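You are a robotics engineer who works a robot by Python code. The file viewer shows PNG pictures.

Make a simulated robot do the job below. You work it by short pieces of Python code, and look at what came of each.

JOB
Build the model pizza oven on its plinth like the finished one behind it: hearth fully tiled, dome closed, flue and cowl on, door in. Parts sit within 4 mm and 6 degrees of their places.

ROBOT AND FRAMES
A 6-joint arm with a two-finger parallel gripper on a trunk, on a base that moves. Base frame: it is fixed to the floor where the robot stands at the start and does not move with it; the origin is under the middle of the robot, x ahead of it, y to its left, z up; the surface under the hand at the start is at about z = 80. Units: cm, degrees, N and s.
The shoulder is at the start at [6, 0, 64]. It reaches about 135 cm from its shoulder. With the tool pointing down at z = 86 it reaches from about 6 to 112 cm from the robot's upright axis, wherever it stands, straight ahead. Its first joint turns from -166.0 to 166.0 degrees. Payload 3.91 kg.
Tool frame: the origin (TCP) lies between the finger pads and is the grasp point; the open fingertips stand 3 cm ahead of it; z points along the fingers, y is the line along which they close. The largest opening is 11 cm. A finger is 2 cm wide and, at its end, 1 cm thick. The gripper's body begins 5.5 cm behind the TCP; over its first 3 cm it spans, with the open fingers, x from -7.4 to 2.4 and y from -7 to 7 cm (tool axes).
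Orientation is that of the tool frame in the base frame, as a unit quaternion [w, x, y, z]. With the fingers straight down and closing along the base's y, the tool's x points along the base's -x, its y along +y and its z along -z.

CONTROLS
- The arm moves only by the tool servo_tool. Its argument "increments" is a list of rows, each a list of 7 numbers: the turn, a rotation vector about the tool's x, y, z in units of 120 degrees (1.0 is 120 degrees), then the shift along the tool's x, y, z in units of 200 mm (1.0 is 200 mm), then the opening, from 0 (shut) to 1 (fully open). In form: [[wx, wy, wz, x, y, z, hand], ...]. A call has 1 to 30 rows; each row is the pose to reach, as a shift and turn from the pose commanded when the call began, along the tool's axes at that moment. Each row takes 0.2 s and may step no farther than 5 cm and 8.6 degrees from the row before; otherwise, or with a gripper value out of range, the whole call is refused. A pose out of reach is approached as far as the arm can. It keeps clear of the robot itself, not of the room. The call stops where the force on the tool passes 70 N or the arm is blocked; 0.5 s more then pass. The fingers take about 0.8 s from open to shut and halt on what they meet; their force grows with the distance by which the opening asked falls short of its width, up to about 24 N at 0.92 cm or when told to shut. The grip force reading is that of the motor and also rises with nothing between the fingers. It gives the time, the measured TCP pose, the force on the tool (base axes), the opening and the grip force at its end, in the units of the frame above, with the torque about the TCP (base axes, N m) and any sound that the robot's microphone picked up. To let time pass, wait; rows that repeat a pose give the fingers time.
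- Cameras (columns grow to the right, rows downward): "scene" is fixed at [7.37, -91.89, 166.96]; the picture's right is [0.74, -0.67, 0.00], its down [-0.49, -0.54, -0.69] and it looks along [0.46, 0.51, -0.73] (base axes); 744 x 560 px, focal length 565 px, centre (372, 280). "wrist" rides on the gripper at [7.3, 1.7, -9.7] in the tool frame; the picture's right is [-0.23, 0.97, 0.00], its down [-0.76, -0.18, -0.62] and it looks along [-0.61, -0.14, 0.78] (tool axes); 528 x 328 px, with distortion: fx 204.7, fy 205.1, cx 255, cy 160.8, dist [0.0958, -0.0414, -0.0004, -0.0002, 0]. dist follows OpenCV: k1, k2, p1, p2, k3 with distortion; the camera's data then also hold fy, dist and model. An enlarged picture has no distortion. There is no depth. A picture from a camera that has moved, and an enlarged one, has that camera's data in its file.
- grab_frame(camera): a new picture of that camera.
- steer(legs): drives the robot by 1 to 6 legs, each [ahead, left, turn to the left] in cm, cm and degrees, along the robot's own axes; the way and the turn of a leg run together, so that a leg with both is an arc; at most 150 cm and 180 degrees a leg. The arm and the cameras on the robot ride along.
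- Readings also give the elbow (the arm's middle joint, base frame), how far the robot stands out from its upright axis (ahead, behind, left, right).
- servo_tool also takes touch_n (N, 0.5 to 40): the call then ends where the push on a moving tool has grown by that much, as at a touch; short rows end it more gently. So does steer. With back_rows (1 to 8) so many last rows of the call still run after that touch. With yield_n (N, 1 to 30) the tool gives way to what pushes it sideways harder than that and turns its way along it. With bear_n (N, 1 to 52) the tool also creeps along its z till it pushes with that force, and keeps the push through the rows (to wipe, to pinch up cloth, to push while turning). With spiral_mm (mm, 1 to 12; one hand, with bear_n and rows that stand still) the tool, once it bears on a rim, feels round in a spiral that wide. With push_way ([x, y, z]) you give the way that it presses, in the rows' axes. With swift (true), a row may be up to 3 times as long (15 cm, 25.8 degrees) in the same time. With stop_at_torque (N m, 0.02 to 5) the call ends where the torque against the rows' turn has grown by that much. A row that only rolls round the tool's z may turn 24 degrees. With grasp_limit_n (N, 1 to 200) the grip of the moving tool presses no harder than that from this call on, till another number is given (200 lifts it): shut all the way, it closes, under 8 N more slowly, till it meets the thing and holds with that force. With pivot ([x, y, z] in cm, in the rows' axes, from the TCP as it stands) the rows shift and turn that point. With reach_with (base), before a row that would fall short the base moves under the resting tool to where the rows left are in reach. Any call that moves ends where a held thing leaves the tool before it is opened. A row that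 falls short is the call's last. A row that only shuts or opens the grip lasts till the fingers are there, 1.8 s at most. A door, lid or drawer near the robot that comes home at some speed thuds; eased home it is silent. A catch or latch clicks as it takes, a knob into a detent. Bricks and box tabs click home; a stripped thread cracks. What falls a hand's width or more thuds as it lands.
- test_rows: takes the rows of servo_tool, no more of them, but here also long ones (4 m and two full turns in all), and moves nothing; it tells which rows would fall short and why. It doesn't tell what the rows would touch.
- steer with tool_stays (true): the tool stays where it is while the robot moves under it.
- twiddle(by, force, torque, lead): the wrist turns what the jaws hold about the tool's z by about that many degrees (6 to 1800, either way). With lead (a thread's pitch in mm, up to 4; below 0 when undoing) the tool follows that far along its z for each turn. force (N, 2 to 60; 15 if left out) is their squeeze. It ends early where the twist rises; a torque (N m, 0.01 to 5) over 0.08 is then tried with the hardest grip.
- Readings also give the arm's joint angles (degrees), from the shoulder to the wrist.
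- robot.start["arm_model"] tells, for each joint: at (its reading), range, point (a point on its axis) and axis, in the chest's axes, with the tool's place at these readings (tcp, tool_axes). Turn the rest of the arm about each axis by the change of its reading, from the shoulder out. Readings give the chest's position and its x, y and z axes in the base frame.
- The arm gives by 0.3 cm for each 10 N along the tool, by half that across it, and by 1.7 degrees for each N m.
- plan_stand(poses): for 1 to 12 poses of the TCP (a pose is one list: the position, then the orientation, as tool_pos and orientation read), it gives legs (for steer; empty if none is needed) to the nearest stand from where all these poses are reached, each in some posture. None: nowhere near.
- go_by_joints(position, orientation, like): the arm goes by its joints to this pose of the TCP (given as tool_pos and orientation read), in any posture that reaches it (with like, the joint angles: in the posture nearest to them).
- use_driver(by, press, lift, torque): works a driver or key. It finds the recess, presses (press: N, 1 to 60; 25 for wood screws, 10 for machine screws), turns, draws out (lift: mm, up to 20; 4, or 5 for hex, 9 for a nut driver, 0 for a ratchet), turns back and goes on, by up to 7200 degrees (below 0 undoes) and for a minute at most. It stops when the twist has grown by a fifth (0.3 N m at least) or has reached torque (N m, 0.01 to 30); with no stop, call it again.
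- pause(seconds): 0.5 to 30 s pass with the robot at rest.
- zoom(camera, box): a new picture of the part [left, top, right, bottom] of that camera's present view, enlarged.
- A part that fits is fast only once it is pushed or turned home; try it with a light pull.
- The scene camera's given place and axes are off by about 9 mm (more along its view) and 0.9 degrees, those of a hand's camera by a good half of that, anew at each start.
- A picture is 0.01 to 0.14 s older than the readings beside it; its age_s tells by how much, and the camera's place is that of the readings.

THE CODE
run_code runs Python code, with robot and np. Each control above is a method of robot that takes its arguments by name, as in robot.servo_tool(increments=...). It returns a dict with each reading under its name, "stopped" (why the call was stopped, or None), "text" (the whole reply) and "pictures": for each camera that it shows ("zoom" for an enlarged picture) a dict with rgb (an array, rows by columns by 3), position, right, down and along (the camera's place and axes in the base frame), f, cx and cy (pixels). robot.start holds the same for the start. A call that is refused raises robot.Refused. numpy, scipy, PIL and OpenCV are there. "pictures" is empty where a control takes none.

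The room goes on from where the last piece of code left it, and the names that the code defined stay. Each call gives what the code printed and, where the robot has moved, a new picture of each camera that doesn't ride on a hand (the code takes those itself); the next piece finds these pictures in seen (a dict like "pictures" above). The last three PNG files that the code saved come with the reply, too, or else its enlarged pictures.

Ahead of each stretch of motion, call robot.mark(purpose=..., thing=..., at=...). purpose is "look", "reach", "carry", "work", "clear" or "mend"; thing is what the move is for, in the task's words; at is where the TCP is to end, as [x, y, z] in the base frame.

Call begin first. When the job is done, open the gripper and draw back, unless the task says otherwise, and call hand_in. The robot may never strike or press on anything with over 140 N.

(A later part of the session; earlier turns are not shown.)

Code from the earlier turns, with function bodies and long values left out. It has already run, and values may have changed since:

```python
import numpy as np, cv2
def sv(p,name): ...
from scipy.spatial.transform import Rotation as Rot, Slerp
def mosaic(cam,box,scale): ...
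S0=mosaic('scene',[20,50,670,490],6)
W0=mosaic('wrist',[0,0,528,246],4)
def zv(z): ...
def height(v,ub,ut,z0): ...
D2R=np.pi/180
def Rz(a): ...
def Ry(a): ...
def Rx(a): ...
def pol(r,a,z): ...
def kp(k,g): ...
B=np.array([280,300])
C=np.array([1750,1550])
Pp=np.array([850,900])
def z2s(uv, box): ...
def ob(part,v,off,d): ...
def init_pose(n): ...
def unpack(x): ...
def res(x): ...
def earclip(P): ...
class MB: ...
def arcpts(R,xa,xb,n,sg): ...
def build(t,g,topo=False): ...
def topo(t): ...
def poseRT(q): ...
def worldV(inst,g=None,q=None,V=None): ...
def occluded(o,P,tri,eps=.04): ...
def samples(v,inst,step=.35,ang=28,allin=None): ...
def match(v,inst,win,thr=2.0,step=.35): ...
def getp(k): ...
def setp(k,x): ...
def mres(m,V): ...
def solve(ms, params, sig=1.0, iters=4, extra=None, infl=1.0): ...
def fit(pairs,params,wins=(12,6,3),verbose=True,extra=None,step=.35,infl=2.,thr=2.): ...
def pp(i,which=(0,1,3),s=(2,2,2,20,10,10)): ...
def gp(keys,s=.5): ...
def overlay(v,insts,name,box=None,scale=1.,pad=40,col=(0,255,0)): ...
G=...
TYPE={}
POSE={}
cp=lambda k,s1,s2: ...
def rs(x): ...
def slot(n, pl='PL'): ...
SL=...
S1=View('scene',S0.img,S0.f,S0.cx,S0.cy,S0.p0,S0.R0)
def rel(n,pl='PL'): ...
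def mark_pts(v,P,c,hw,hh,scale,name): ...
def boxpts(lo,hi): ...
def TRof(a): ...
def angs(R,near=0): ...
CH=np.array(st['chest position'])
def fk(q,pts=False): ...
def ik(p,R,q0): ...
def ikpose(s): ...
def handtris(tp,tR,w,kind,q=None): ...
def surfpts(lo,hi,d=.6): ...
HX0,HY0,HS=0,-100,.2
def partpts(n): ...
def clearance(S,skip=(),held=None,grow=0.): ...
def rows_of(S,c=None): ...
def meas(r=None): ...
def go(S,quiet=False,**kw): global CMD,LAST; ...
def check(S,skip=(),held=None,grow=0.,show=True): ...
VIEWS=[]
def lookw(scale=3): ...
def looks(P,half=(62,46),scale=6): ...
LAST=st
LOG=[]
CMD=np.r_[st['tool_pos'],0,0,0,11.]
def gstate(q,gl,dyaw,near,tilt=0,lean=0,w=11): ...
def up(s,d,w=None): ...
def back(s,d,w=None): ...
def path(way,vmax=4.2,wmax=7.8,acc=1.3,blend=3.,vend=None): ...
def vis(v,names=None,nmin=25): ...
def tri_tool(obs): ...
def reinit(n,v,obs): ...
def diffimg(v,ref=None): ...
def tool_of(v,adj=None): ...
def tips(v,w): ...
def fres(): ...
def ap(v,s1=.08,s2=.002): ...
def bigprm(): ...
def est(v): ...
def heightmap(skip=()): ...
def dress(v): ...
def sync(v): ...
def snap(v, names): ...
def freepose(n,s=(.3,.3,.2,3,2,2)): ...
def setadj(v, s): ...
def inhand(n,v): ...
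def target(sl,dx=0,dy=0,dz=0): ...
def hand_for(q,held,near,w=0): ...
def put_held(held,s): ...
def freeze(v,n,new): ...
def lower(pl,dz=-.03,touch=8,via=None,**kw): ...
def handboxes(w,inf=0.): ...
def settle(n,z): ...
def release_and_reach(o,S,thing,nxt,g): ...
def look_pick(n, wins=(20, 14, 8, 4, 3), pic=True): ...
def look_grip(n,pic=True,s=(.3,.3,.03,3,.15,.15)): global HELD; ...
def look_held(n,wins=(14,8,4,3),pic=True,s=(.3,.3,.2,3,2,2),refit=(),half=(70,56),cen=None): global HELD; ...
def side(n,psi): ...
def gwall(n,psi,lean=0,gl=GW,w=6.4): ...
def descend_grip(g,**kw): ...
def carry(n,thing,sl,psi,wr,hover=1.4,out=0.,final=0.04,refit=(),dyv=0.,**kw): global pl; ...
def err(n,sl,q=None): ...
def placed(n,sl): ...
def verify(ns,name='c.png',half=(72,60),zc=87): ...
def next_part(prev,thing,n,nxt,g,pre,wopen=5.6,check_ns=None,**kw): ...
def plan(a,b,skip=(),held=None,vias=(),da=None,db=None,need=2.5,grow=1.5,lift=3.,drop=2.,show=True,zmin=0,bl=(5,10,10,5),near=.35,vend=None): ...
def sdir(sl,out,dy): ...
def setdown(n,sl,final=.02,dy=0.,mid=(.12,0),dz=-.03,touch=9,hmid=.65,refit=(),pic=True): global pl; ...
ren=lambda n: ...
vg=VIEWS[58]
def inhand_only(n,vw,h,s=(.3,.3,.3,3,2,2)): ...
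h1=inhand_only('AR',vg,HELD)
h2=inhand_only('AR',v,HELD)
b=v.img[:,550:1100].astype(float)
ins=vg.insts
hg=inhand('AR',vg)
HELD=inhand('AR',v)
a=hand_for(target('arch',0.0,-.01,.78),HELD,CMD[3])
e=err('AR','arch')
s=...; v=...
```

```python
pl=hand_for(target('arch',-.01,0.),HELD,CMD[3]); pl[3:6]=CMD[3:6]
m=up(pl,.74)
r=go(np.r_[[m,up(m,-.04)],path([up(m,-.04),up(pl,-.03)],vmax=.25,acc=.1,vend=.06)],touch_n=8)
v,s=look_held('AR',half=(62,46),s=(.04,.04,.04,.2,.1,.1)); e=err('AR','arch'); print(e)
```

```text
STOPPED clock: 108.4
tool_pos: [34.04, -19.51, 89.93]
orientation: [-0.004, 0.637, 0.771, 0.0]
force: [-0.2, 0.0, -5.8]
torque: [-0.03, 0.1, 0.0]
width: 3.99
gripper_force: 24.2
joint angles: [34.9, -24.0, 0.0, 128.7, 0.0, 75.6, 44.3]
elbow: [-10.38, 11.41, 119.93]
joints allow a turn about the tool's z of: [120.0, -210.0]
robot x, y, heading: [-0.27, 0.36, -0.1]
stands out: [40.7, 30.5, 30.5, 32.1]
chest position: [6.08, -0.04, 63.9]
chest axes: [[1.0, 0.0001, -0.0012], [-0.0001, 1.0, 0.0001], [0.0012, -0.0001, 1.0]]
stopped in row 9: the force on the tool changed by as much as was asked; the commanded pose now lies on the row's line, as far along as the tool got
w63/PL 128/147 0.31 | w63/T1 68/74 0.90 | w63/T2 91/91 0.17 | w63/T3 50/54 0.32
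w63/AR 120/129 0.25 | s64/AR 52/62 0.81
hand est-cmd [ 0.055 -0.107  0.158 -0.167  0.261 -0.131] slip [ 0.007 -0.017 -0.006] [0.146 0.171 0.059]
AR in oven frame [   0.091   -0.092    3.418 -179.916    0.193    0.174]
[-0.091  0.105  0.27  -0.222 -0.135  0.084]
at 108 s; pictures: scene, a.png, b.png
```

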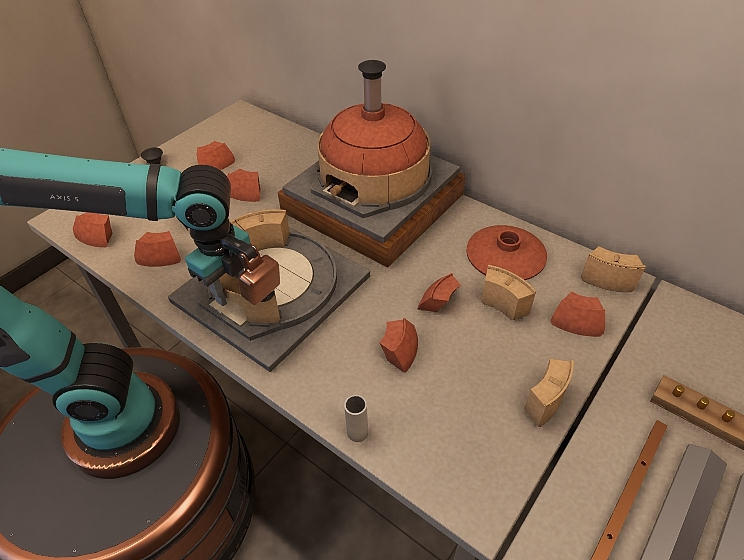

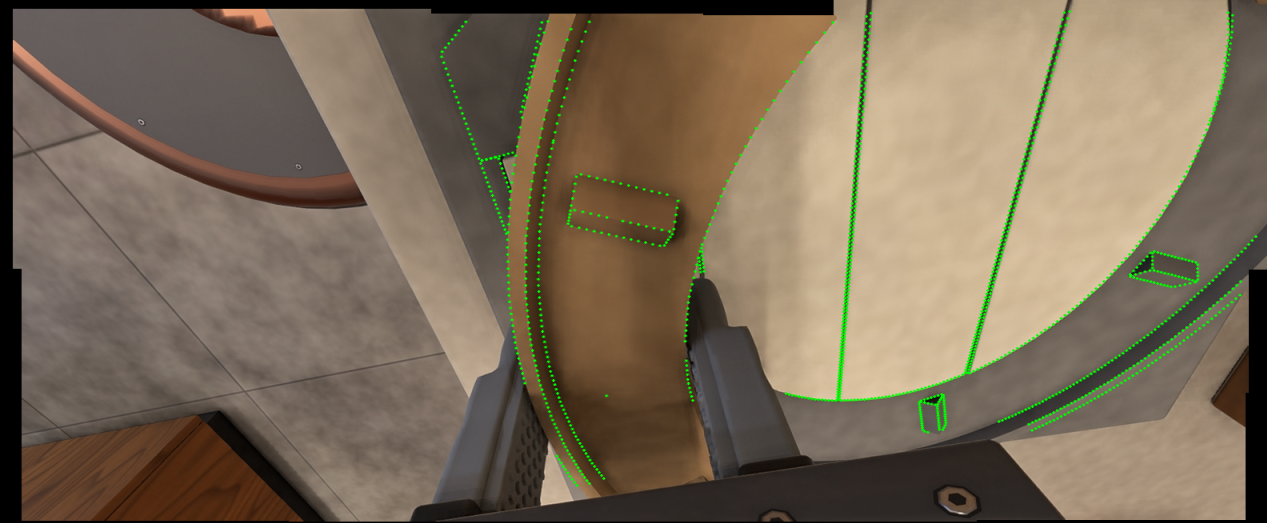

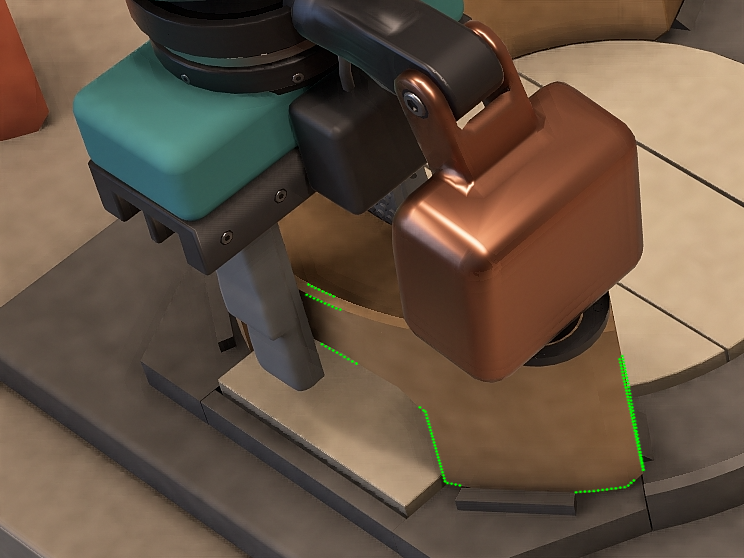

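```python
d=Rz(slot('arch')[3])@[.05,-.125,0]
a=CMD.copy(); a[:3]+=d; a[2]+=.04; b=up(a,-.04-.27-.06)
r=go([a,a,up(a,-.08),up(a,-.17),up(a,-.26),up(b,.04),b],touch_n=9)
v,s=look_held('AR',half=(62,46),s=(.04,.04,.04,.2,.1,.1)); e=err('AR','arch'); print(e)
```

```text
t 110.0 at [ 34.06  -19.33   89.73  -79.289  -0.338  -0.131   3.99 ] err [ 0.037  0.173 -0.028  0.004 -0.307 -0.354] F [-0.8, -0.7, -3.6] T [-0.23, 0.01, 0.02] grip 23.8 q [34.6, -24.3, 0.0, 129.1, -0.2, 75.2, 44.7] joints allow a turn about the tool's z of: [120.0, -210.0]
w65/PL 142/161 0.34 | w65/T1 66/75 0.90 | w65/T2 92/92 0.19 | w65/T3 52/52 0.27
w65/AR 126/128 0.22 | s66/AR 55/62 0.66
hand est-cmd [-0.012  0.062  0.099 -0.014  0.133 -0.345] slip [ 0.024 -0.003  0.019] [ 0.085  0.046 -0.052]
AR in oven frame [   0.052    0.078    3.192 -179.878   -0.093    0.072]
[-0.052 -0.058  0.036  0.078 -0.087  0.122]
at 110 s; pictures: scene, a.png, b.png
```

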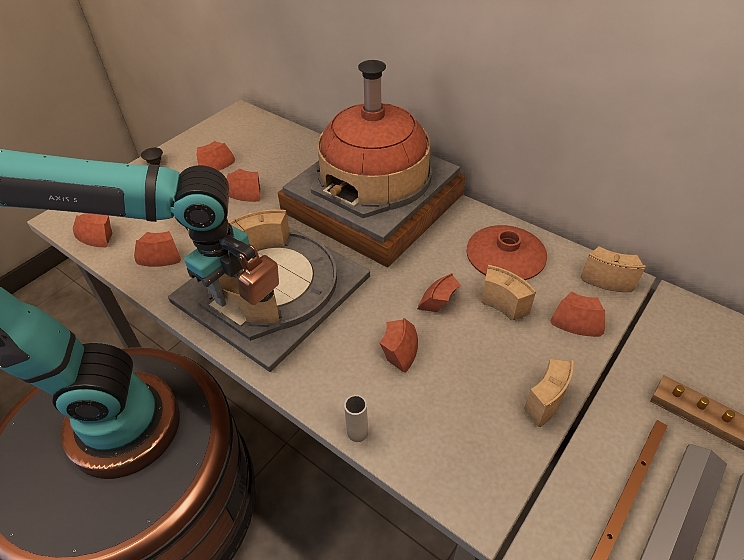

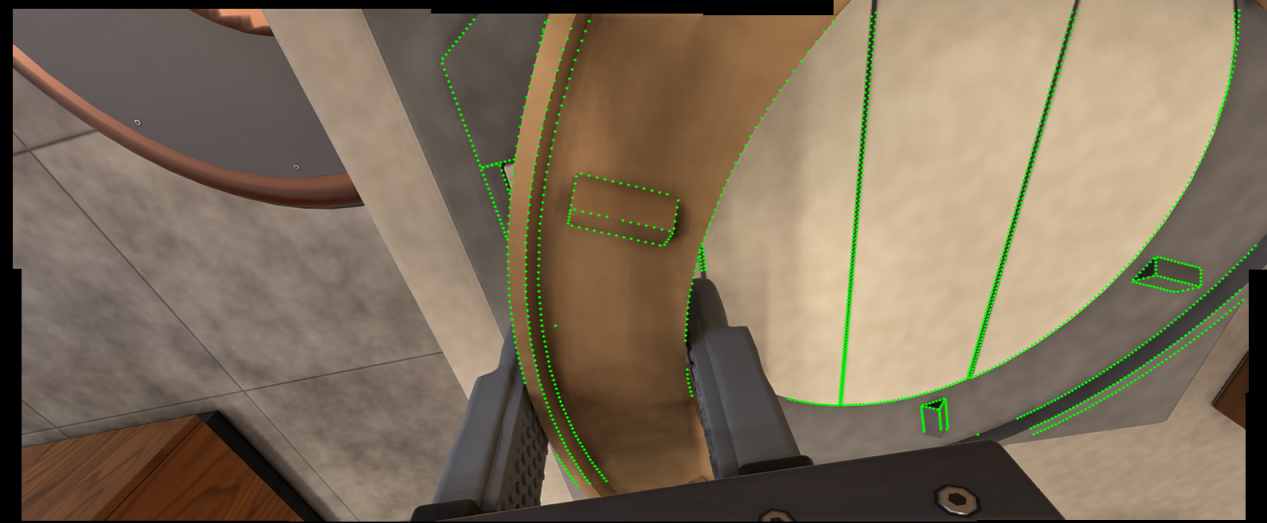

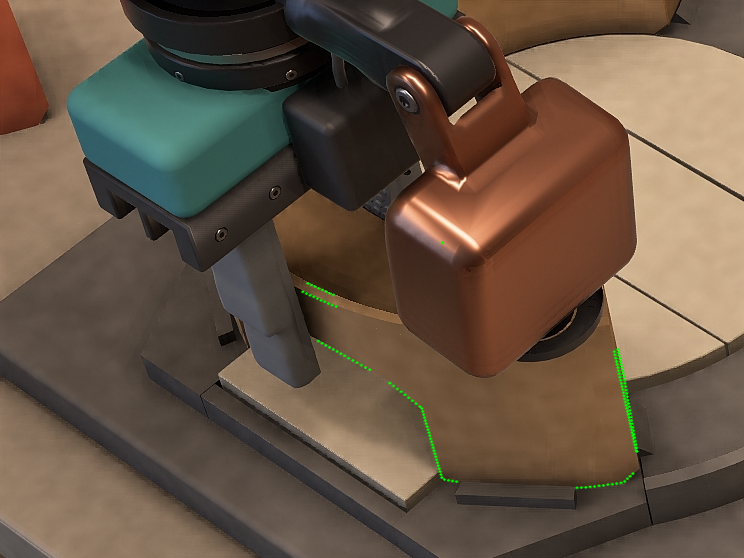

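```python
placed('AR','arch')
g=gwall('W1',-84); pre=up(g,5.4)
v,s=next_part('AR','door arch','W1','wall block',g,pre,drop=3.5,lift=7,check_ns=['W2','W5','AR','T4'])
```

```text
grasp [ 75.389 -53.362  86.086 -83.558   0.      0.      6.4  ] [[ 4.435  3.    99.   ]]
plan: 20 rows, top z 98.9, least clearance on the way 1.9; every row is in reach ; elbow min 66 
t 115.3 at [ 75.24  -53.49   90.82  -83.352  -0.229   0.257   6.33 ] err [-0.149 -0.128 -0.666  0.206 -0.229  0.257] F [-0.2, -0.1, 0.6] T [-0.01, 0.02, 0.02] grip 0.1 q [37.7, 28.4, 0.0, 68.7, 0.1, 83.1, 45.7] joints allow a turn about the tool's z of: [120.0, -210.0]
w68/D1 36/37 0.09 | w68/D2 42/48 0.25 | w68/D3 56/73 0.16 | w68/W1 240/252 0.35 | w68/W4 136/138 0.23 | w68/CAP 77/77 0.21
hand est-cmd [-0.17  -0.126 -0.67   0.046 -0.186  0.411] part moved [-0.009 -0.004  0.    -0.046  0.     0.   ]
   AR arch [-0.057 -0.081 -0.     0.178]
at 115 s; pictures: scene, a.png, b.png
```

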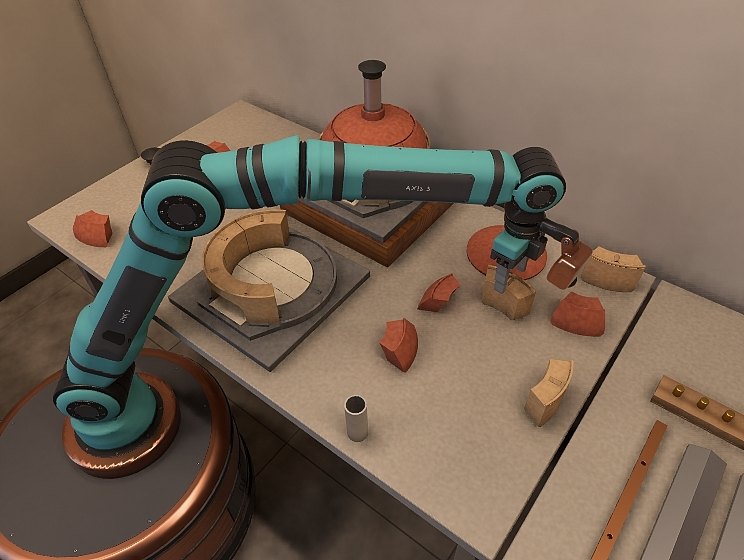

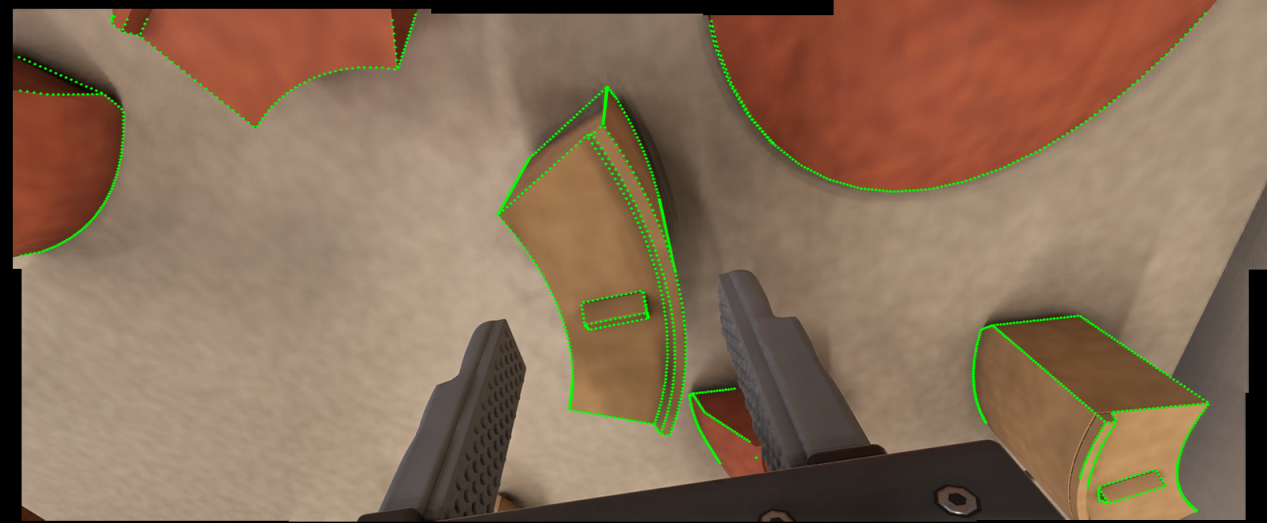

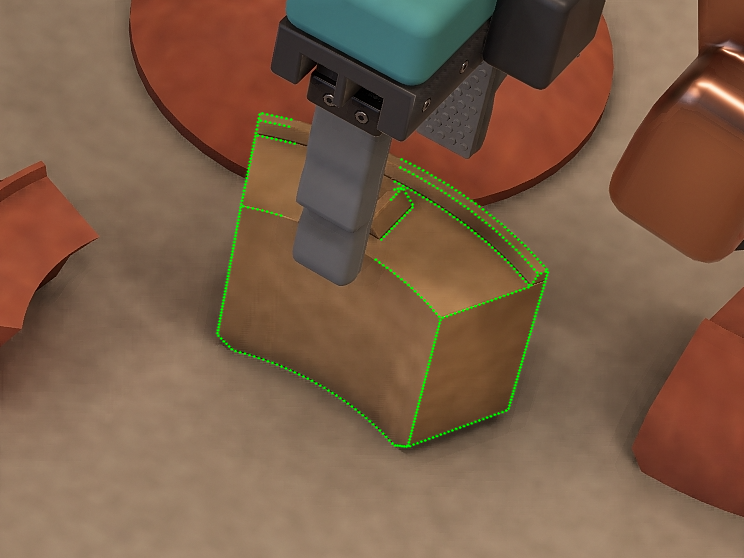

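```python
_lp,_lh=look_pick,look_held
def soft(fn,gp_=1.,gr=.35):
    def f(*a,contact=False,**k):
        c=CMD.copy(); out=fn(*a,**k)
        CMD[3:6]=c[3:6]+(0 if contact else gr)*(CMD[3:6]-c[3:6])
        if contact: CMD[:3]=c[:3]+.5*(CMD[:3]-c[:3])
        return out
    return f
look_pick=soft(_lp); look_held=soft(_lh)
def setdown(n,sl,final=.04,dy=0.,mid=(.12,0),dz=-.06,touch=9,hmid=.65,refit=(),pic=True):
    global pl
    pl=hand_for(target(sl,final,dy),HELD,CMD[3]); m=hand_for(target(sl,mid[0],dy+mid[1],hmid),HELD,CMD[3])
    r=lower(pl,dz=dz,touch=touch,via=[m]); v,s=look_held(n,half=(62,46),refit=refit,pic=pic,contact=True); print('error in its place (out, sideways, up, rx, ry, yaw)',err(n,sl)); return v,s
CMD[5]-=.15
g=gwall('W1',-84)
r=descend_grip(g); v=look_grip('W1',pic=False)
v,s=carry('W1','wall block','w0',-80,(3.6,4.1),out=.5,dyv=-.5,hover=1.6,db=sdir('w0',.05,-.25),drop=4,vend=.6,refit=['W5'])
print(err('W1','w0'))
```

```text
t 117.8 at [ 75.46  -53.27   86.07  -83.429  -0.067   0.247   3.93 ] err [ 0.079  0.104 -0.016  0.176 -0.067  0.247] F [-1.0, 0.3, -1.1] T [-0.03, -0.03, 0.02] grip 23.9 q [37.6, 28.9, 0.0, 72.9, 0.2, 78.2, 45.8] joints allow a turn about the tool's z of: [120.0, -210.0]
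w70/W1 159/180 0.34 | w70/W4 48/48 0.27 | w70/CAP 72/72 0.23
hand est-cmd [0.052 0.022 0.04  0.067 0.076 0.242] part moved [ 0.091 -0.013 -0.021  0.047 -0.13   0.064] origin in hand [ -0.053 -10.474   6.047]
plan: 18 rows, top z 96.9, least clearance on the way 2.7; every row is in reach ; elbow min 67 
place [ 54.541 -15.623  89.331 -79.421   0.154   0.364   0.   ]
t 122.3 at [ 55.27  -15.84   91.14  -79.45   -0.029   0.572   3.94 ] err [ 0.185  0.19   0.209 -0.028 -0.183  0.208] F [0.4, 0.1, -4.7] T [0.01, -0.01, 0.01] grip 23.3 q [18.1, -6.5, 0.0, 113.4, 0.6, 73.2, 61.1] joints allow a turn about the tool's z of: [110.0, -230.0]
w71/AR 66/84 0.53 | w71/PL 105/143 0.80 | w71/T2 78/79 0.06 | w71/T3 101/107 0.34 | w71/T4 65/65 0.17 | w71/W5 103/105 0.31 | s72/W5 160/160 0.38
w71/W1 158/178 0.34 | s72/W1 115/116 0.28
hand est-cmd [ 0.19   0.013  0.312 -0.06   0.026  0.297] slip [0.007 0.018 0.006] [-0.134 -0.055 -0.033]
W1 in oven frame [ 0.71  -0.472  5.071 -0.027  0.267 -0.114]
   W5 [ 0.023  0.048  3.17  51.086]
[ 0.71  -0.477  1.931  0.242 -0.16  -0.027]
at 122 s; pictures: scene, a.png, b.png
```

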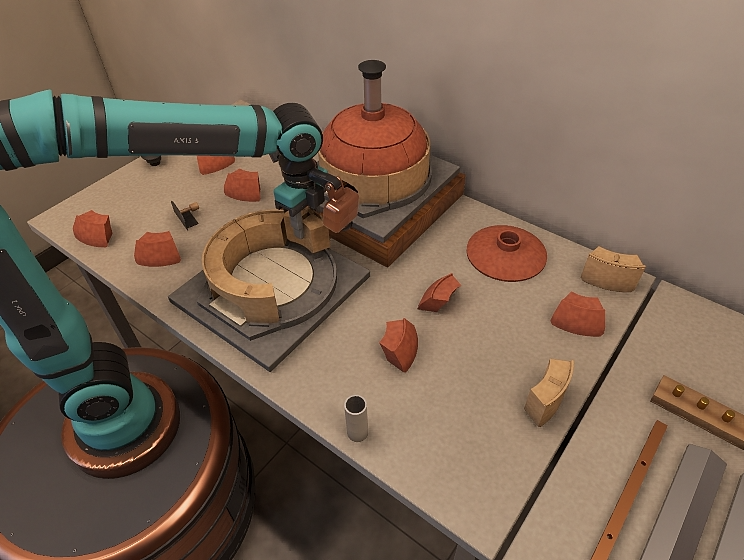

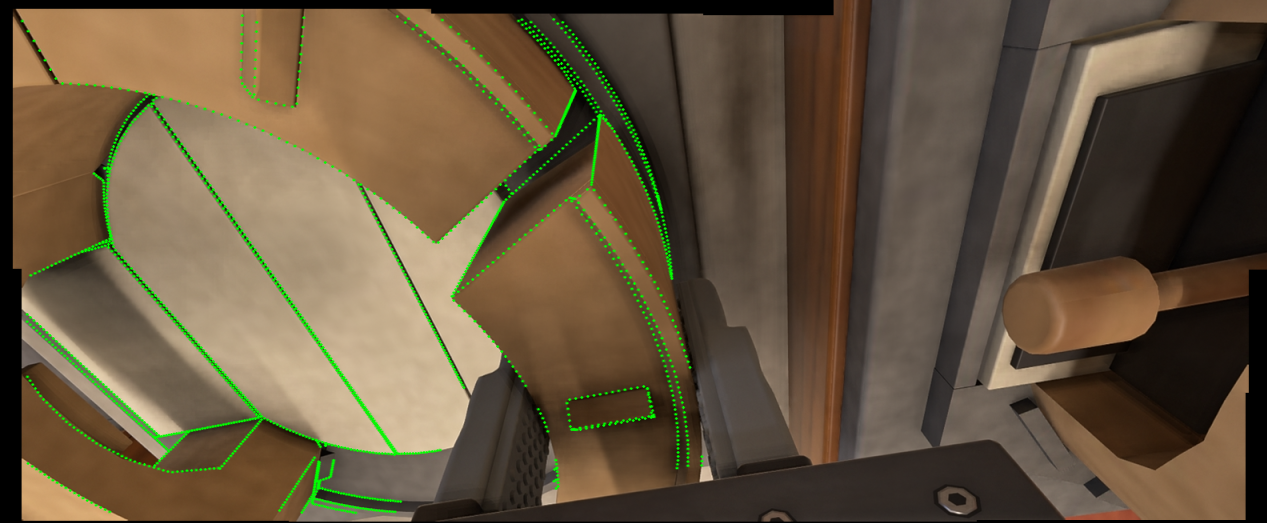

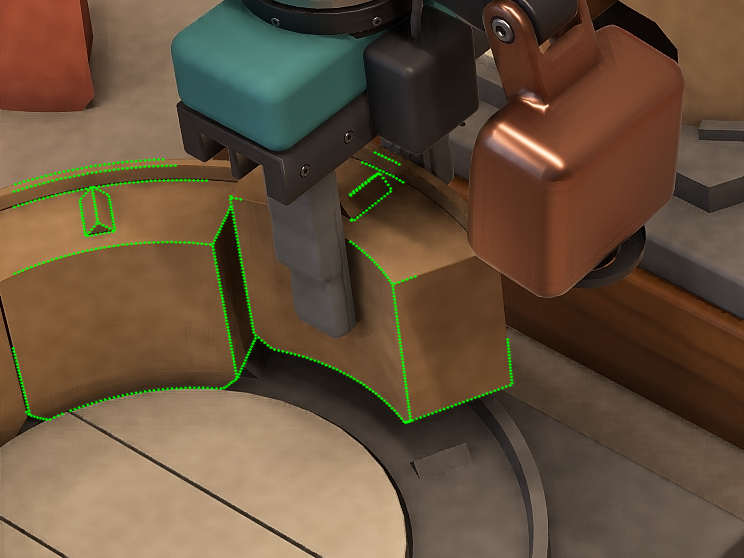

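```python
v,s=setdown('W1','w0',mid=(.13,-.06),refit=['W5'])
def glean(n,psi,lean,z=6.3,x=10.42,sh=.3,w=6.6):
    g=gstate(POSE[n],[x,0,z],side(n,psi),psi,lean=lean,w=w); t=TRof(g[3:6])[:,2].copy(); t[2]=0
    g[:3]-=sh*t/np.linalg.norm(t); return g
g=glean('W4',-63,-26); pre=back(g,6.8)
print(g,ikpose(g),ikpose(pre),clearance([g,pre],skip=['W4'],grow=.4),clearance([pre],grow=.4))
tR=TRof(g[3:6]); R,p=poseRT(POSE['W4']); h=('W4',tR.T@R,tR.T@(p+[0,0,G['zt']]-g[:3]))
p2=hand_for(target('w-2'),h,0,5.8); print(p2,ikpose(p2),clearance([p2],skip=['W4'],grow=.4))
```

```text
t 124.3 at [ 54.53  -15.48   89.27  -79.45   -0.029   0.572   3.94 ] err [-0.011  0.163  0.017  0.004 -0.048  0.153] F [0.3, 0.3, -2.6] T [-0.03, -0.05, 0.03] grip 24.2 q [18.0, -6.9, 0.0, 115.9, 0.6, 71.1, 61.2] joints allow a turn about the tool's z of: [110.0, -230.0]
w73/AR 44/56 0.56 | w73/PL 124/136 0.40 | w73/T2 67/67 0.09 | w73/T3 97/105 0.37 | w73/T4 61/63 0.13 | w73/W5 103/110 0.31 | s74/W5 151/153 0.37
w73/W1 121/133 0.36 | s74/W1 109/115 0.58
hand est-cmd [-0.082 -0.015  0.068 -0.044  0.145  0.25 ] slip [ 0.062 -0.016 -0.032] [0.148 0.366 0.062]
W1 in oven frame [-0.043  0.097  3.184 -0.104  0.605  0.115]
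   W5 [ 0.032  0.042  3.17  51.174]
error in its place (out, sideways, up, rx, ry, yaw) [-0.043  0.078  0.013  0.616  0.003 -0.104]
[ 95.526 -63.786  86.386 -62.977   0.    -26.      6.6  ] (array([ 33.131,  48.15 ,   0.   ,  41.804, -13.637,  67.698,  32.541]), np.float64(1.6741697091673693e-14)) (array([ 32.275,  44.826,   0.   ,  41.521, -13.657,  71.405,  32.519]), np.float64(7.63157133480448e-15)) [[ 7.337  3.165 99.   ]
 [12.664  9.277 99.   ]] [[10.118  9.277 99.   ]]
[ 43.507 -27.964  89.556  -2.299   0.    -26.      5.8  ] (array([ 44.055, -17.583,   0.   , 127.158,  21.607,  52.47 , -52.31 ]), np.float64(3.681838209343511e-14)) [[ 2.743  2.568 99.   ]]
at 124 s; pictures: scene, a.png, b.png
```

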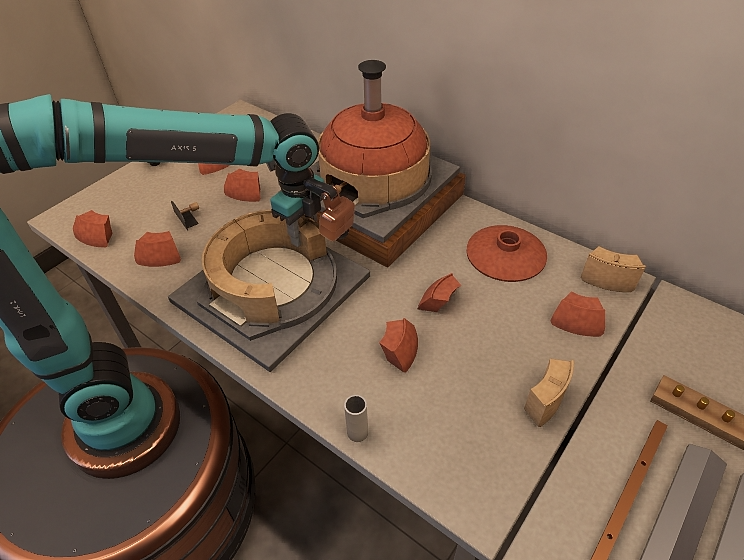

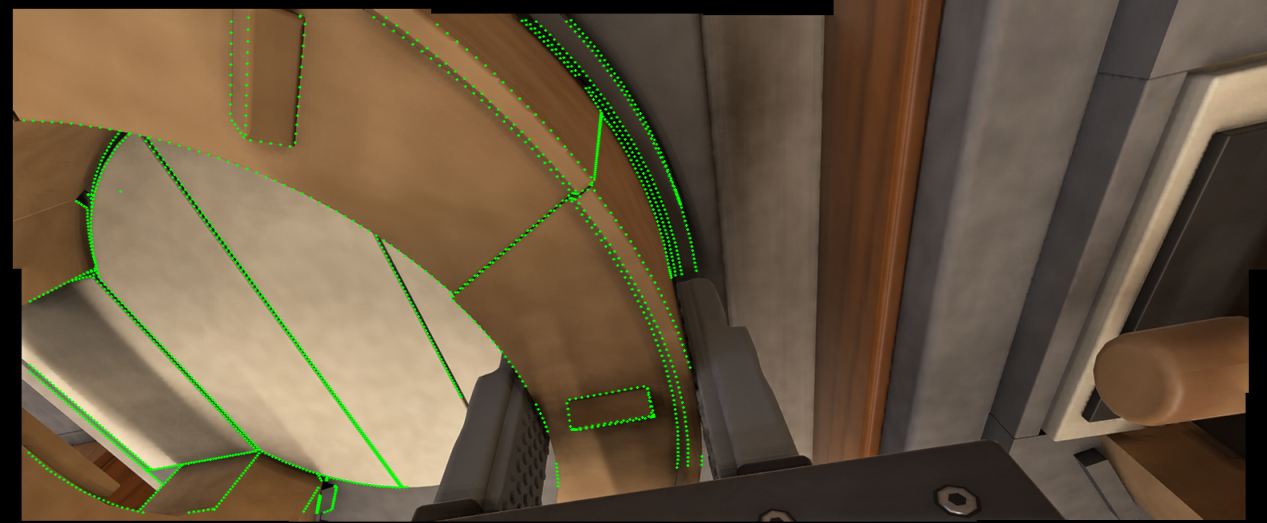

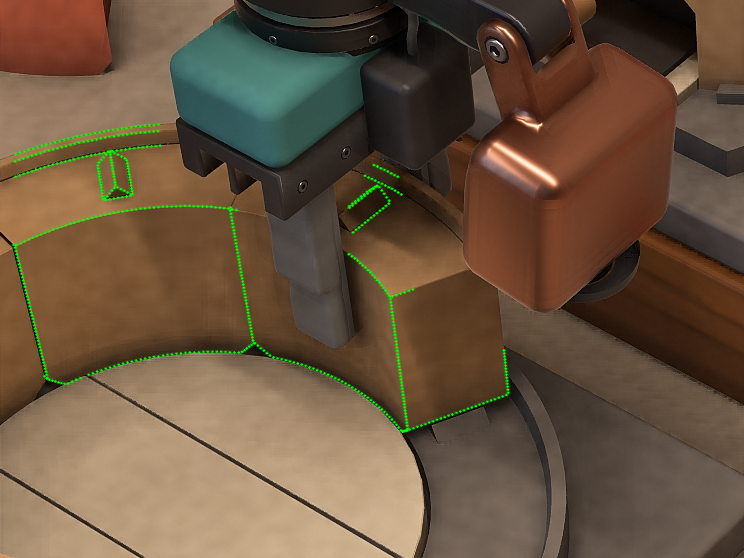

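```python
placed('W1','w0')
pre=back(g,7.2)
v,s=next_part('W1','wall block','W4','wall block',g,pre,drop=3,lift=7,db='ax',check_ns=['W1','W5','AR'])
```

```text
grasp [ 95.526 -63.786  86.386 -62.977   0.    -26.      6.6  ] [[ 7.337  3.165 99.   ]]
plan: 21 rows, top z 98.3, least clearance on the way 1.3; every row is in reach ; elbow min 41 
STOPPED clock: 128.8
tool_pos: [86.52, -51.39, 98.21]
orientation: [0.152, 0.535, 0.825, -0.102]
force: [-0.2, -0.9, -0.2]
torque: [0.02, -0.02, -0.01]
width: 6.56
gripper_force: 0.1
joint angles: [29.9, 31.1, 0.0, 58.1, -12.9, 73.8, 37.8]
elbow: [35.85, -17.21, 112.54]
joints allow a turn about the tool's z of: [130.0, -210.0]
the upper arm leant on something, up to 97 N
robot x, y, heading: [-0.29, 0.36, -0.1]
stands out: [93.4, 30.5, 30.5, 61.3]
chest position: [6.12, -0.11, 63.99]
chest axes: [[1.0, -0.0001, -0.0027], [0.0001, 1.0, 0.0019], [0.0027, -0.0019, 1.0]]
hardest press of base, trunk or arm so far: 39 N
stops so far: 1
stopped in row 17: the arm was blocked; the commanded pose is now the measured one
at 129 s; hardest press of base, trunk or arm so far: 39 N; pictures: scene
```

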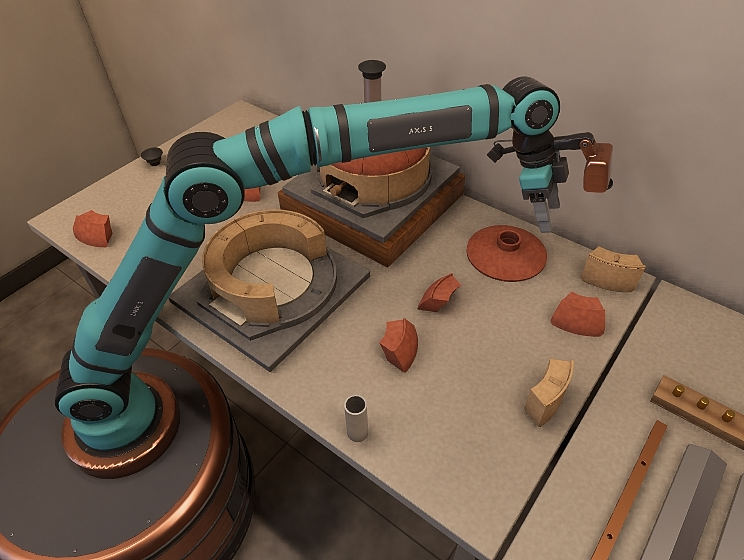

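```python
Se=dress(mosaic('scene',[20,130,392,520],3)); sv(Se.img,'a.png')
# table's front edge from the start picture
e=S0.hit(np.array([Pp+[0,722],Pp+[520,1100],C+[0,722],C+[385,1000],B+[0,905]]),G['zt']); print(e)
Sf=verify(['W1','W5','AR','W2','T4'],name=None)
old=POSE['PL'].copy(); fit([(Sf,'PL')],pp('PL'),wins=(6,3)); print(POSE['PL']-old); POSE['PL']=old
print(fk(LAST['joint angles'],True)[2])
```

```text
[[ 22.421  -9.529  80.086]
 [ 26.986 -33.806  80.086]
 [ 29.9   -48.77   80.086]
 [ 32.457 -62.18   80.086]
 [ 16.264  23.665  80.086]]
   W1 w0 [-0.047  0.019  0.    -0.288]
   AR arch [-0.055 -0.081 -0.001  0.201]
   W2 w2 [-0.013  0.02  -0.002  0.29 ]
s76/PL 418/451 0.13
[-0.008 -0.015  0.    -0.024  0.     0.   ]
[[  6.063  -0.053  49.05 ]
 [  6.061  -0.05   64.05 ]
 [ 14.023  -4.632  79.277]
 [ 36.044 -17.288 112.414]
 [ 51.161 -25.99  117.277]
 [ 83.41  -44.534 117.796]
 [ 84.442 -46.856 111.273]]
at 129 s; hardest press of base, trunk or arm so far: 39 N; pictures: a.png
```

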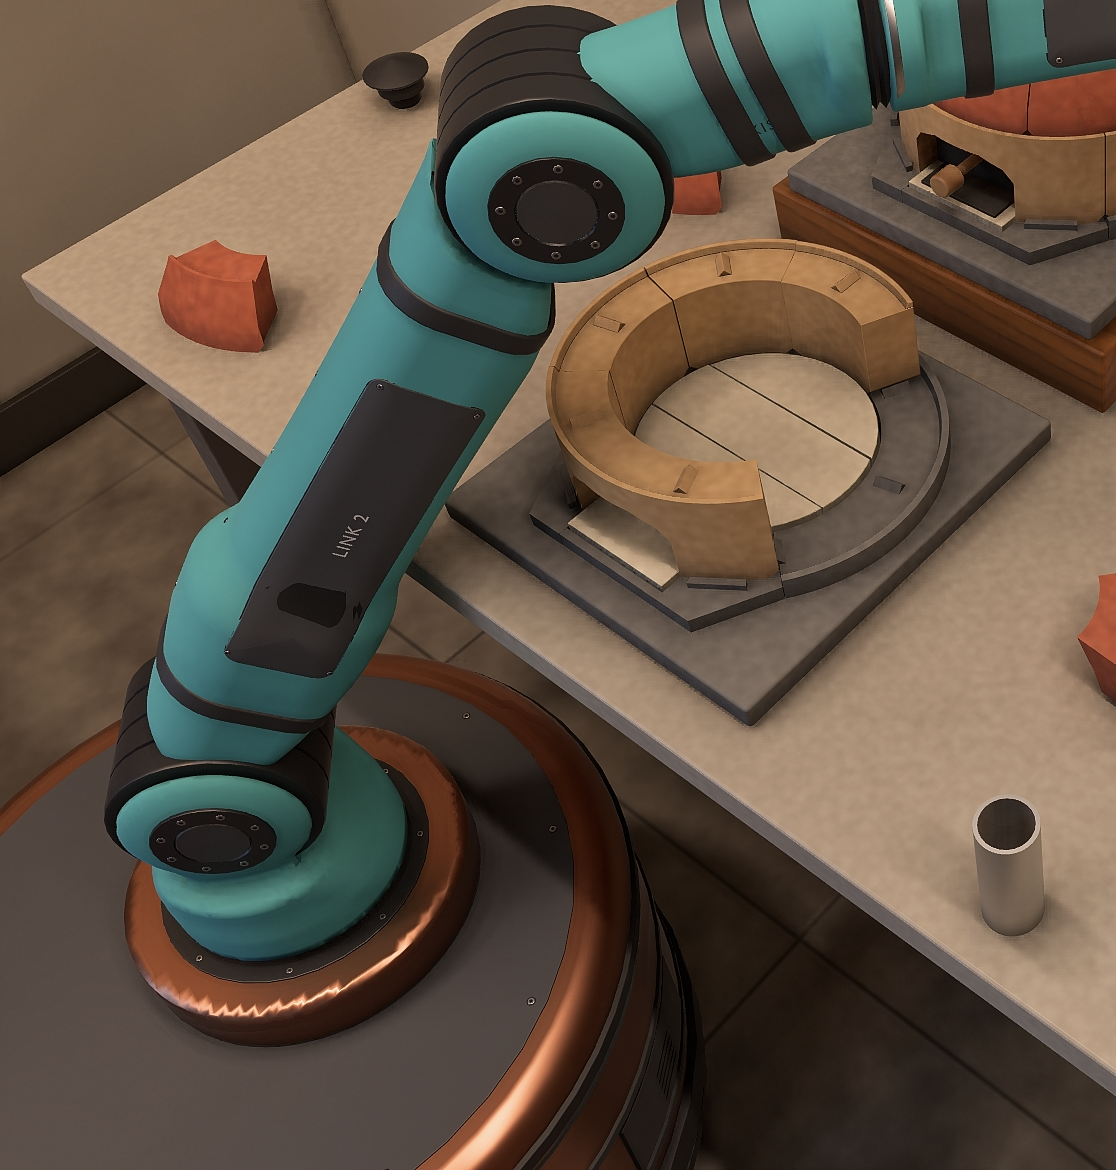

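```python
EP=np.array([22.421,-9.529]); ED=(e[3]-e[4])[:2]; ED/=np.linalg.norm(ED); EN=np.array([-ED[1],ED[0]]); print(ED,EN)
CH0=CH.copy(); CR=np.eye(3); CH=np.array([6.08,-.05,64.0]); CH0=CH.copy()
_ik0=ik
def ikpose(s):
    p=np.array(s[:3]); R=TRof(s[3:6]); w=p-20.5*R[:,2]; az=np.degrees(np.arctan2(w[1]-CH[1],w[0]-CH[0]))
    return ik(p,R,[-az+HEAD,10,0,80,0,85,az-s[3]])
HEAD=0.
def armclear(q,Hm=None):
    P=fk(q,True)[2]; t=np.linspace(0,1,60)[:,None]; U=P[1]*(1-t)+P[3]*t
    u=(U[:,:2]-EP)@EN; dz=np.maximum(np.maximum(U[:,2]-G['zt'],G['zt']-4-U[:,2]),0)
    c=(np.hypot(np.minimum(u,0),dz)-6.4).min()
    if Hm is not None:
        ii,jj=np.nonzero(Hm[::4,::4]>G['zt']+.5); Q=np.c_[HX0+ii*4*HS,HY0+jj*4*HS,Hm[::4,::4][ii,jj]]; Q=Q[Q[:,2]<200]
        for a,b,r in((P[1],P[3],7.5),(P[3],P[4],8.),(P[4],P[5],6.5)):
            d=b-a; tt=np.clip((Q-a)@d/(d@d),0,1)[:,None]; c=min(c,np.linalg.norm(Q-a-tt*d,axis=1).min()-r)
    return c
print('now',armclear(LAST['joint angles']),'earlier',[round(armclear(x[1]['joint angles']),1) for x in LOG])
def gdome(n,psi,tau=30,lean=0,w=5.4,q=None):
    sd=side(n,psi) if q is None else min((90,-90),key=lambda d:abs((q[3]+d-psi+180)%360-180))
    return gstate(POSE[n] if q is None else q,GD,sd,psi,tilt=-np.sign(sd)*tau,lean=lean,w=w)
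GD=[7.36,0,4.9]
T={'W4':gwall('W4',-63),'W3':gwall('W3',11),'CAP':np.r_[POSE['CAP'][:2],86,0,0,0,7],'FL':np.r_[POSE['FL'][:2],88,0,0,0,7],'CW':np.r_[POSE['CW'][:2],85,0,0,0,7]}
for k in range(1,8): T['D%d'%k]=gdome('D%d'%k,0)
for bk,rt in((0,0),(6,25),(8,25),(8,30),(10,30),(10,35),(12,30),(12,35),(15,30),(15,35)):
    CH=CH0+np.r_[-bk*EN+rt*ED,0]; o=[]
    for n,s_ in T.items():
        q,e_=ikpose(s_); q2,e2=ikpose(up(s_,9)); o.append('%s %.1f/%d'%(n,min(armclear(q),armclear(q2)),min(q[3],q2[3]) if max(e_,e2)<.01 else -1))
    print(bk,rt,(CH-CH0)[:2],' '.join(o))
CH=CH0.copy()
v59=VIEWS[59]; print('cabinet on the floor',v59.hit([[222/.8,408/.8],[25/.8,443/.8],[340/.8,520/.8]],0.))
```

```text
[ 0.185 -0.983] [0.983 0.185]
now -1.2733240083749031 earlier [np.float64(1.3), np.float64(2.1), np.float64(1.9), np.float64(10.2), np.float64(10.1), np.float64(10.1), np.float64(7.2), np.float64(7.1), np.float64(9.2), np.float64(9.1), np.float64(9.1), np.float64(5.4), np.float64(5.4), np.float64(9.6), np.float64(9.6), np.float64(9.6), np.float64(9.6), np.float64(4.1), np.float64(3.9), np.float64(10.5), np.float64(10.5), np.float64(10.5), np.float64(10.5), np.float64(10.5), np.float64(3.0), np.float64(2.7), np.float64(11.0), np.float64(11.0), np.float64(11.0), np.float64(3.9), np.float64(3.6), np.float64(9.7), np.float64(9.8), np.float64(9.8), np.float64(9.6), np.float64(9.4), np.float64(10.6), np.float64(10.6), np.float64(10.5), np.float64(10.6), np.float64(10.6), np.float64(0.6), np.float64(0.5), np.float64(8.5), np.float64(8.5), np.float64(8.5), np.float64(-1.3)]
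0 0 [0. 0.] W4 -6.4/-1 W3 1.4/53 CAP -3.0/53 FL 7.3/98 CW 6.7/104 D1 1.7/74 D2 7.4/110 D3 -6.4/-1 D4 3.9/97 D5 4.2/100 D6 9.8/123 D7 10.6/126
6 25 [ -1.262 -25.679] W4 -3.1/35 W3 9.5/83 CAP 3.8/68 FL 15.3/116 CW 8.2/79 D1 9.2/93 D2 15.3/120 D3 0.2/54 D4 4.8/70 D5 6.5/84 D6 12.2/103 D7 13.5/111
8 25 [ -3.227 -26.05 ] W4 -3.7/28 W3 11.0/81 CAP 4.7/65 FL 17.2/115 CW 9.5/77 D1 10.6/91 D2 17.0/119 D3 0.7/49 D4 5.9/68 D5 7.6/81 D6 13.9/102 D7 15.1/110
8 30 [ -2.301 -30.963] W4 -1.2/39 W3 11.7/86 CAP 5.2/68 FL 17.7/118 CW 8.7/71 D1 11.1/94 D2 17.4/121 D3 1.8/55 D4 5.0/62 D5 7.1/78 D6 13.3/97 D7 14.5/106
10 30 [ -4.266 -31.334] W4 -1.6/32 W3 13.1/85 CAP 6.1/65 FL 19.6/117 CW 10.0/69 D1 12.5/92 D2 19.1/119 D3 2.3/51 D4 5.9/58 D5 8.1/75 D6 14.9/96 D7 16.1/105
10 35 [ -3.339 -36.247] W4 0.4/41 W3 13.8/89 CAP 6.6/68 FL 20.0/119 CW 9.0/62 D1 13.0/95 D2 19.3/120 D3 3.3/57 D4 4.6/51 D5 7.4/71 D6 14.3/91 D7 15.5/101
12 30 [ -6.231 -31.704] W4 -3.1/22 W3 14.5/83 CAP 6.8/61 FL 21.4/116 CW 11.2/66 D1 13.8/90 D2 20.8/117 D3 2.5/47 D4 6.6/55 D5 9.0/72 D6 16.5/94 D7 17.7/103
12 35 [ -5.305 -36.618] W4 0.0/35 W3 15.3/87 CAP 7.3/64 FL 21.9/118 CW 10.1/59 D1 14.3/92 D2 21.0/118 D3 3.7/52 D4 5.0/47 D5 8.3/68 D6 15.8/89 D7 17.1/99
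15 30 [ -9.179 -32.261] W4 -5.7/-1 W3 16.6/80 CAP 7.5/56 FL 24.2/114 CW 12.8/62 D1 15.6/86 D2 23.3/115 D3 2.0/38 D4 7.4/49 D5 10.3/68 D6 18.8/92 D7 20.0/101
15 35 [ -8.253 -37.174] W4 -2.7/20 W3 17.3/84 CAP 8.2/59 FL 24.6/116 CW 11.5/55 D1 16.2/89 D2 23.5/116 D3 3.8/45 D4 5.2/40 D5 9.5/64 D6 18.1/87 D7 19.4/97
cabinet on the floor [[ -77.326  -96.414    0.   ]
 [-142.558 -107.727    0.   ]
 [ -64.165 -147.279    0.   ]]
at 129 s; hardest press of base, trunk or arm so far: 39 N; pictures: none, as the robot has not moved
```

```python
dB=-10*EN+35*ED; cs=[]
for f in np.linspace(0,1,8):
    CH=CH0+np.r_[dB*f,0]; cs.append(round(float(armclear(ikpose(CMD)[0],heightmap())),1))
print(cs,dB); CH=CH0.copy()
if np.all(np.diff(cs)>0):
    robot.mark(purpose='mend',thing='wall block',at=CMD[:3].round(1).tolist())
    r=robot.steer(legs=[[float(dB[0]),float(dB[1]),0.]],tool_stays=True); LAST=r; print(r['text'])
```

```text
[-1.5, 0.2, 1.9, 3.4, 4.9, 6.3, 7.6, 8.7] [ -3.339 -36.247]
clock: 131.3
tool_pos: [86.47, -51.47, 98.65]
orientation: [0.152, 0.535, 0.825, -0.102]
force: [0.4, 0.3, -0.2]
torque: [-0.02, -0.01, -0.03]
width: 6.56
gripper_force: 0.1
joint angles: [29.9, 31.2, 0.0, 57.5, -12.9, 74.4, 37.7]
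elbow: [35.84, -17.19, 112.37]
the upper arm leant on something, up to 42 N
robot x, y, heading: [-0.28, 0.36, -0.1]
stands out: [93.4, 30.5, 30.5, 61.3]
chest position: [6.11, -0.11, 63.99]
chest axes: [[1.0, 0.0, -0.0022], [0.0, 1.0, 0.0019], [0.0022, -0.0019, 1.0]]
hardest press of base, trunk or arm so far: 42 N
stops so far: 2
stopped in leg 1: the robot was blocked (upper arm on something outside, ahead, 0.80 m up); the commanded pose is now the measured one
at 131 s; hardest press of base, trunk or arm so far: 42 N; pictures: scene
```

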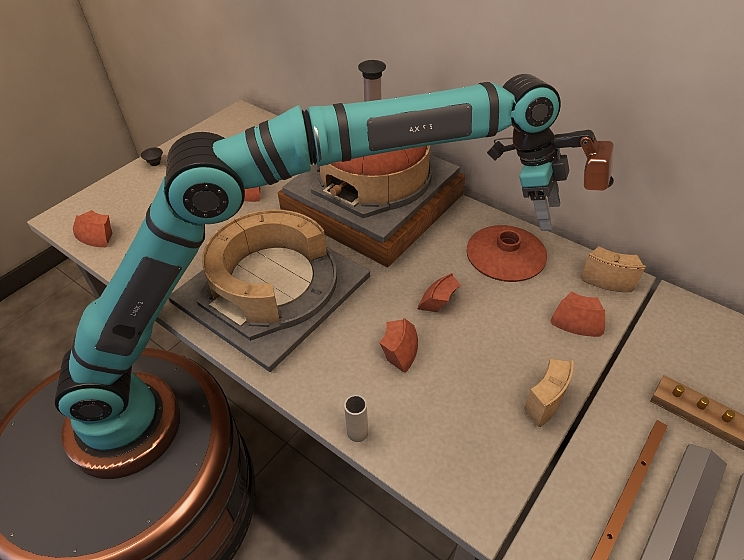

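```python
CMD[:6]=meas()[:6]
b=CMD.copy(); az=-29.9*D2R; b[:2]-=7*np.array([np.cos(az),np.sin(az)])
S=path([CMD,b],vmax=2.2,acc=1.0)
Q=[ikpose(s_)[0] for s_ in S]; print([round(q[1],1) for q in Q],[round(float(armclear(q)),1) for q in Q],clearance(S,grow=1).min(0))
robot.mark(purpose='mend',thing='upper arm off the table edge',at=b[:3].round(1).tolist())
r=go(S); print(r['text'])
```

```text
[np.float64(31.0), np.float64(29.3), np.float64(26.8), np.float64(24.9), np.float64(23.8), np.float64(23.4)] [-1.3, -0.7, 0.1, 0.6, 1.0, 1.1] [18.221 10.802 99.   ]
t 132.9 at [ 80.59  -47.85   98.58  -65.986  -0.324 -21.089   6.56 ] err [ 0.188  0.131 -0.07   0.     0.     0.   ] F [0.1, 0.7, -0.4] T [-0.01, 0.02, -0.03] grip 0.1 q [29.9, 22.7, 0.0, 70.6, -13.2, 69.8, 38.8] joints allow a turn about the tool's z of: [130.0, -210.0] the upper arm leant on something, up to 40 N hardest press of base, trunk or arm so far: 42 N stops so far: 2
clock: 132.9
tool_pos: [80.59, -47.85, 98.58]
orientation: [0.152, 0.535, 0.825, -0.102]
force: [0.1, 0.7, -0.4]
torque: [-0.01, 0.02, -0.03]
width: 6.56
gripper_force: 0.1
joint angles: [29.9, 22.7, 0.0, 70.6, -13.2, 69.8, 38.8]
elbow: [29.49, -13.68, 117.09]
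joints allow a turn about the tool's z of: [130.0, -210.0]
the upper arm leant on something, up to 40 N
robot x, y, heading: [-0.27, 0.36, -0.1]
stands out: [87.4, 30.5, 30.5, 57.7]
chest position: [6.22, -0.11, 63.87]
chest axes: [[1.0, 0.0, -0.0043], [0.0, 1.0, 0.0019], [0.0043, -0.0019, 1.0]]
hardest press of base, trunk or arm so far: 42 N
stops so far: 2
at 133 s; hardest press of base, trunk or arm so far: 42 N; pictures: scene
```

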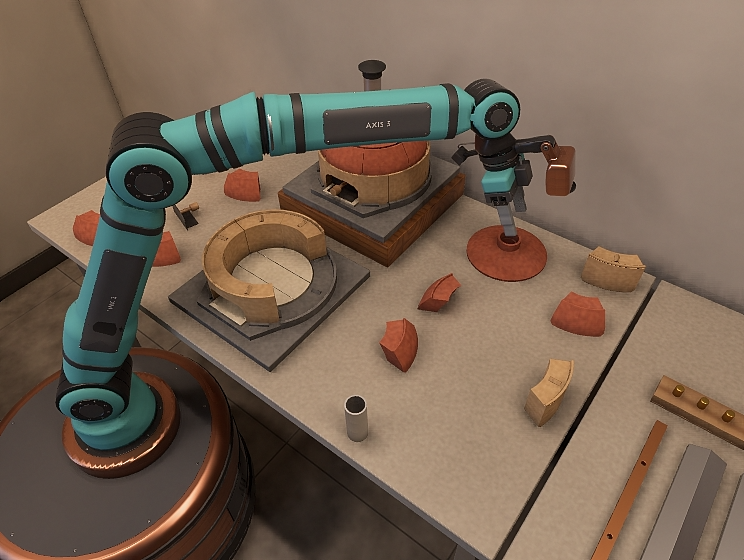

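```python
cs=[]
for f in np.linspace(0,1,8):
    CH=CH0+np.r_[dB*f,0]; cs.append(round(float(armclear(ikpose(CMD)[0],heightmap())),1))
print(cs); CH=CH0.copy()
if np.all(np.diff(cs)>0):
    robot.mark(purpose='reach',thing='wall block',at=CMD[:3].round(1).tolist())
    r=robot.steer(legs=[[float(dB[0]),float(dB[1]),0.]],tool_stays=True); LAST=r; print(r['text'])
```

```text
[1.1, 2.8, 4.4, 5.9, 7.4, 8.8, 10.2, 11.4]
clock: 140.7
tool_pos: [80.27, -49.15, 98.73]
orientation: [0.151, 0.539, 0.822, -0.104]
force: [-0.5, 0.0, -0.9]
torque: [-0.01, 0.01, -0.01]
width: 6.56
gripper_force: 0.0
joint angles: [3.7, 14.9, 0.0, 81.8, -19.4, 74.1, 66.1]
elbow: [22.7, -38.19, 120.0]
robot x, y, heading: [-3.58, -37.07, -0.6]
stands out: [90.7, 30.5, 30.5, 30.5]
chest position: [2.86, -36.73, 63.93]
chest axes: [[0.9999, -0.0098, -0.0043], [0.0098, 1.0, 0.0003], [0.0043, -0.0003, 1.0]]
hardest press of base, trunk or arm so far: 42 N
stops so far: 2
at 141 s; hardest press of base, trunk or arm so far: 42 N; pictures: scene
```

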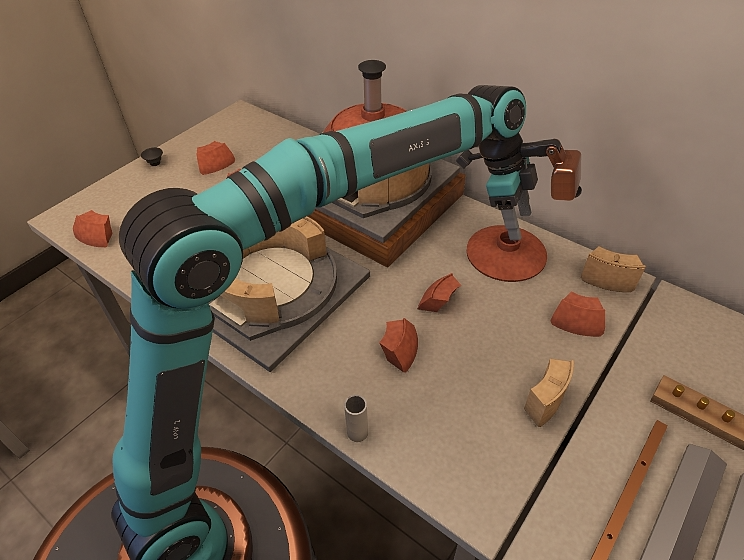

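```python
CH=np.array([2.75,-36.73,63.98]); CR=Rz(-.56); HEAD=-.56
CMD[:6]=meas()[:6]; print(fk(LAST['joint angles'])[0],CMD)
v=lookw(3); ns=[k for k in vis(v) if k[0]!='m']; print(ns)
fit([(v,k) for k in ns],[(('a',v,i),None,.5 if i<3 else .008) for i in range(6)],wins=(24,14,8,4,3)); print(v.adj,est(v)-CMD[:6]); CMD[:6]=est(v)
overlay(v,ns,'a.png',box=[0,0,1584,654],scale=.8)
_plan=plan
def plan(a,b,**kw):
    S=_plan(a,b,**kw); Hm=heightmap(kw.get('skip',())); c=min(armclear(ikpose(s_)[0],Hm) for s_ in np.r_[S[::2],S[-1:]])
    print('   arm clear by %.1f'%c); plan.ok=plan.ok and c>1.5; return S
for L in(-12,-16,-20,-24):
    g=glean('W4',-63,L); pre=back(g,7.); print(L,[round(float(armclear(ikpose(x)[0])),1) for x in(g,pre,up(g,9),back(g,9))],ikpose(g)[0])
```

```text
[ 79.81 -49.01  99.42] [ 80.27  -49.15   98.73  -66.595  -0.47  -21.127   6.6  ]
['D3', 'W3', 'W4', 'CAP']
w77/D3 171/174 0.09 | w77/W3 255/257 0.18 | w77/W4 46/46 0.20 | w77/CAP 96/96 0.18
[-0.08   0.083 -0.029 -0.002  0.     0.   ] [-0.032 -0.078  0.007  0.01   0.173  0.15 ]
-12 [2.9, 3.4, 2.7, 3.4] [13.79  36.761  0.    60.744 -9.307 74.838 50.45 ]
-16 [3.4, 4.0, 3.3, 4.1] [ 13.15   35.679   0.     62.951 -12.738  71.357  52.277]
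-20 [3.8, 4.6, 3.8, 4.8] [ 12.509  34.679   0.     65.104 -16.391  68.01   54.429]
-24 [4.1, 5.1, 4.2, 5.4] [ 11.874  33.765   0.     67.199 -20.303  64.829  56.926]
at 141 s; hardest press of base, trunk or arm so far: 42 N; pictures: a.png
```

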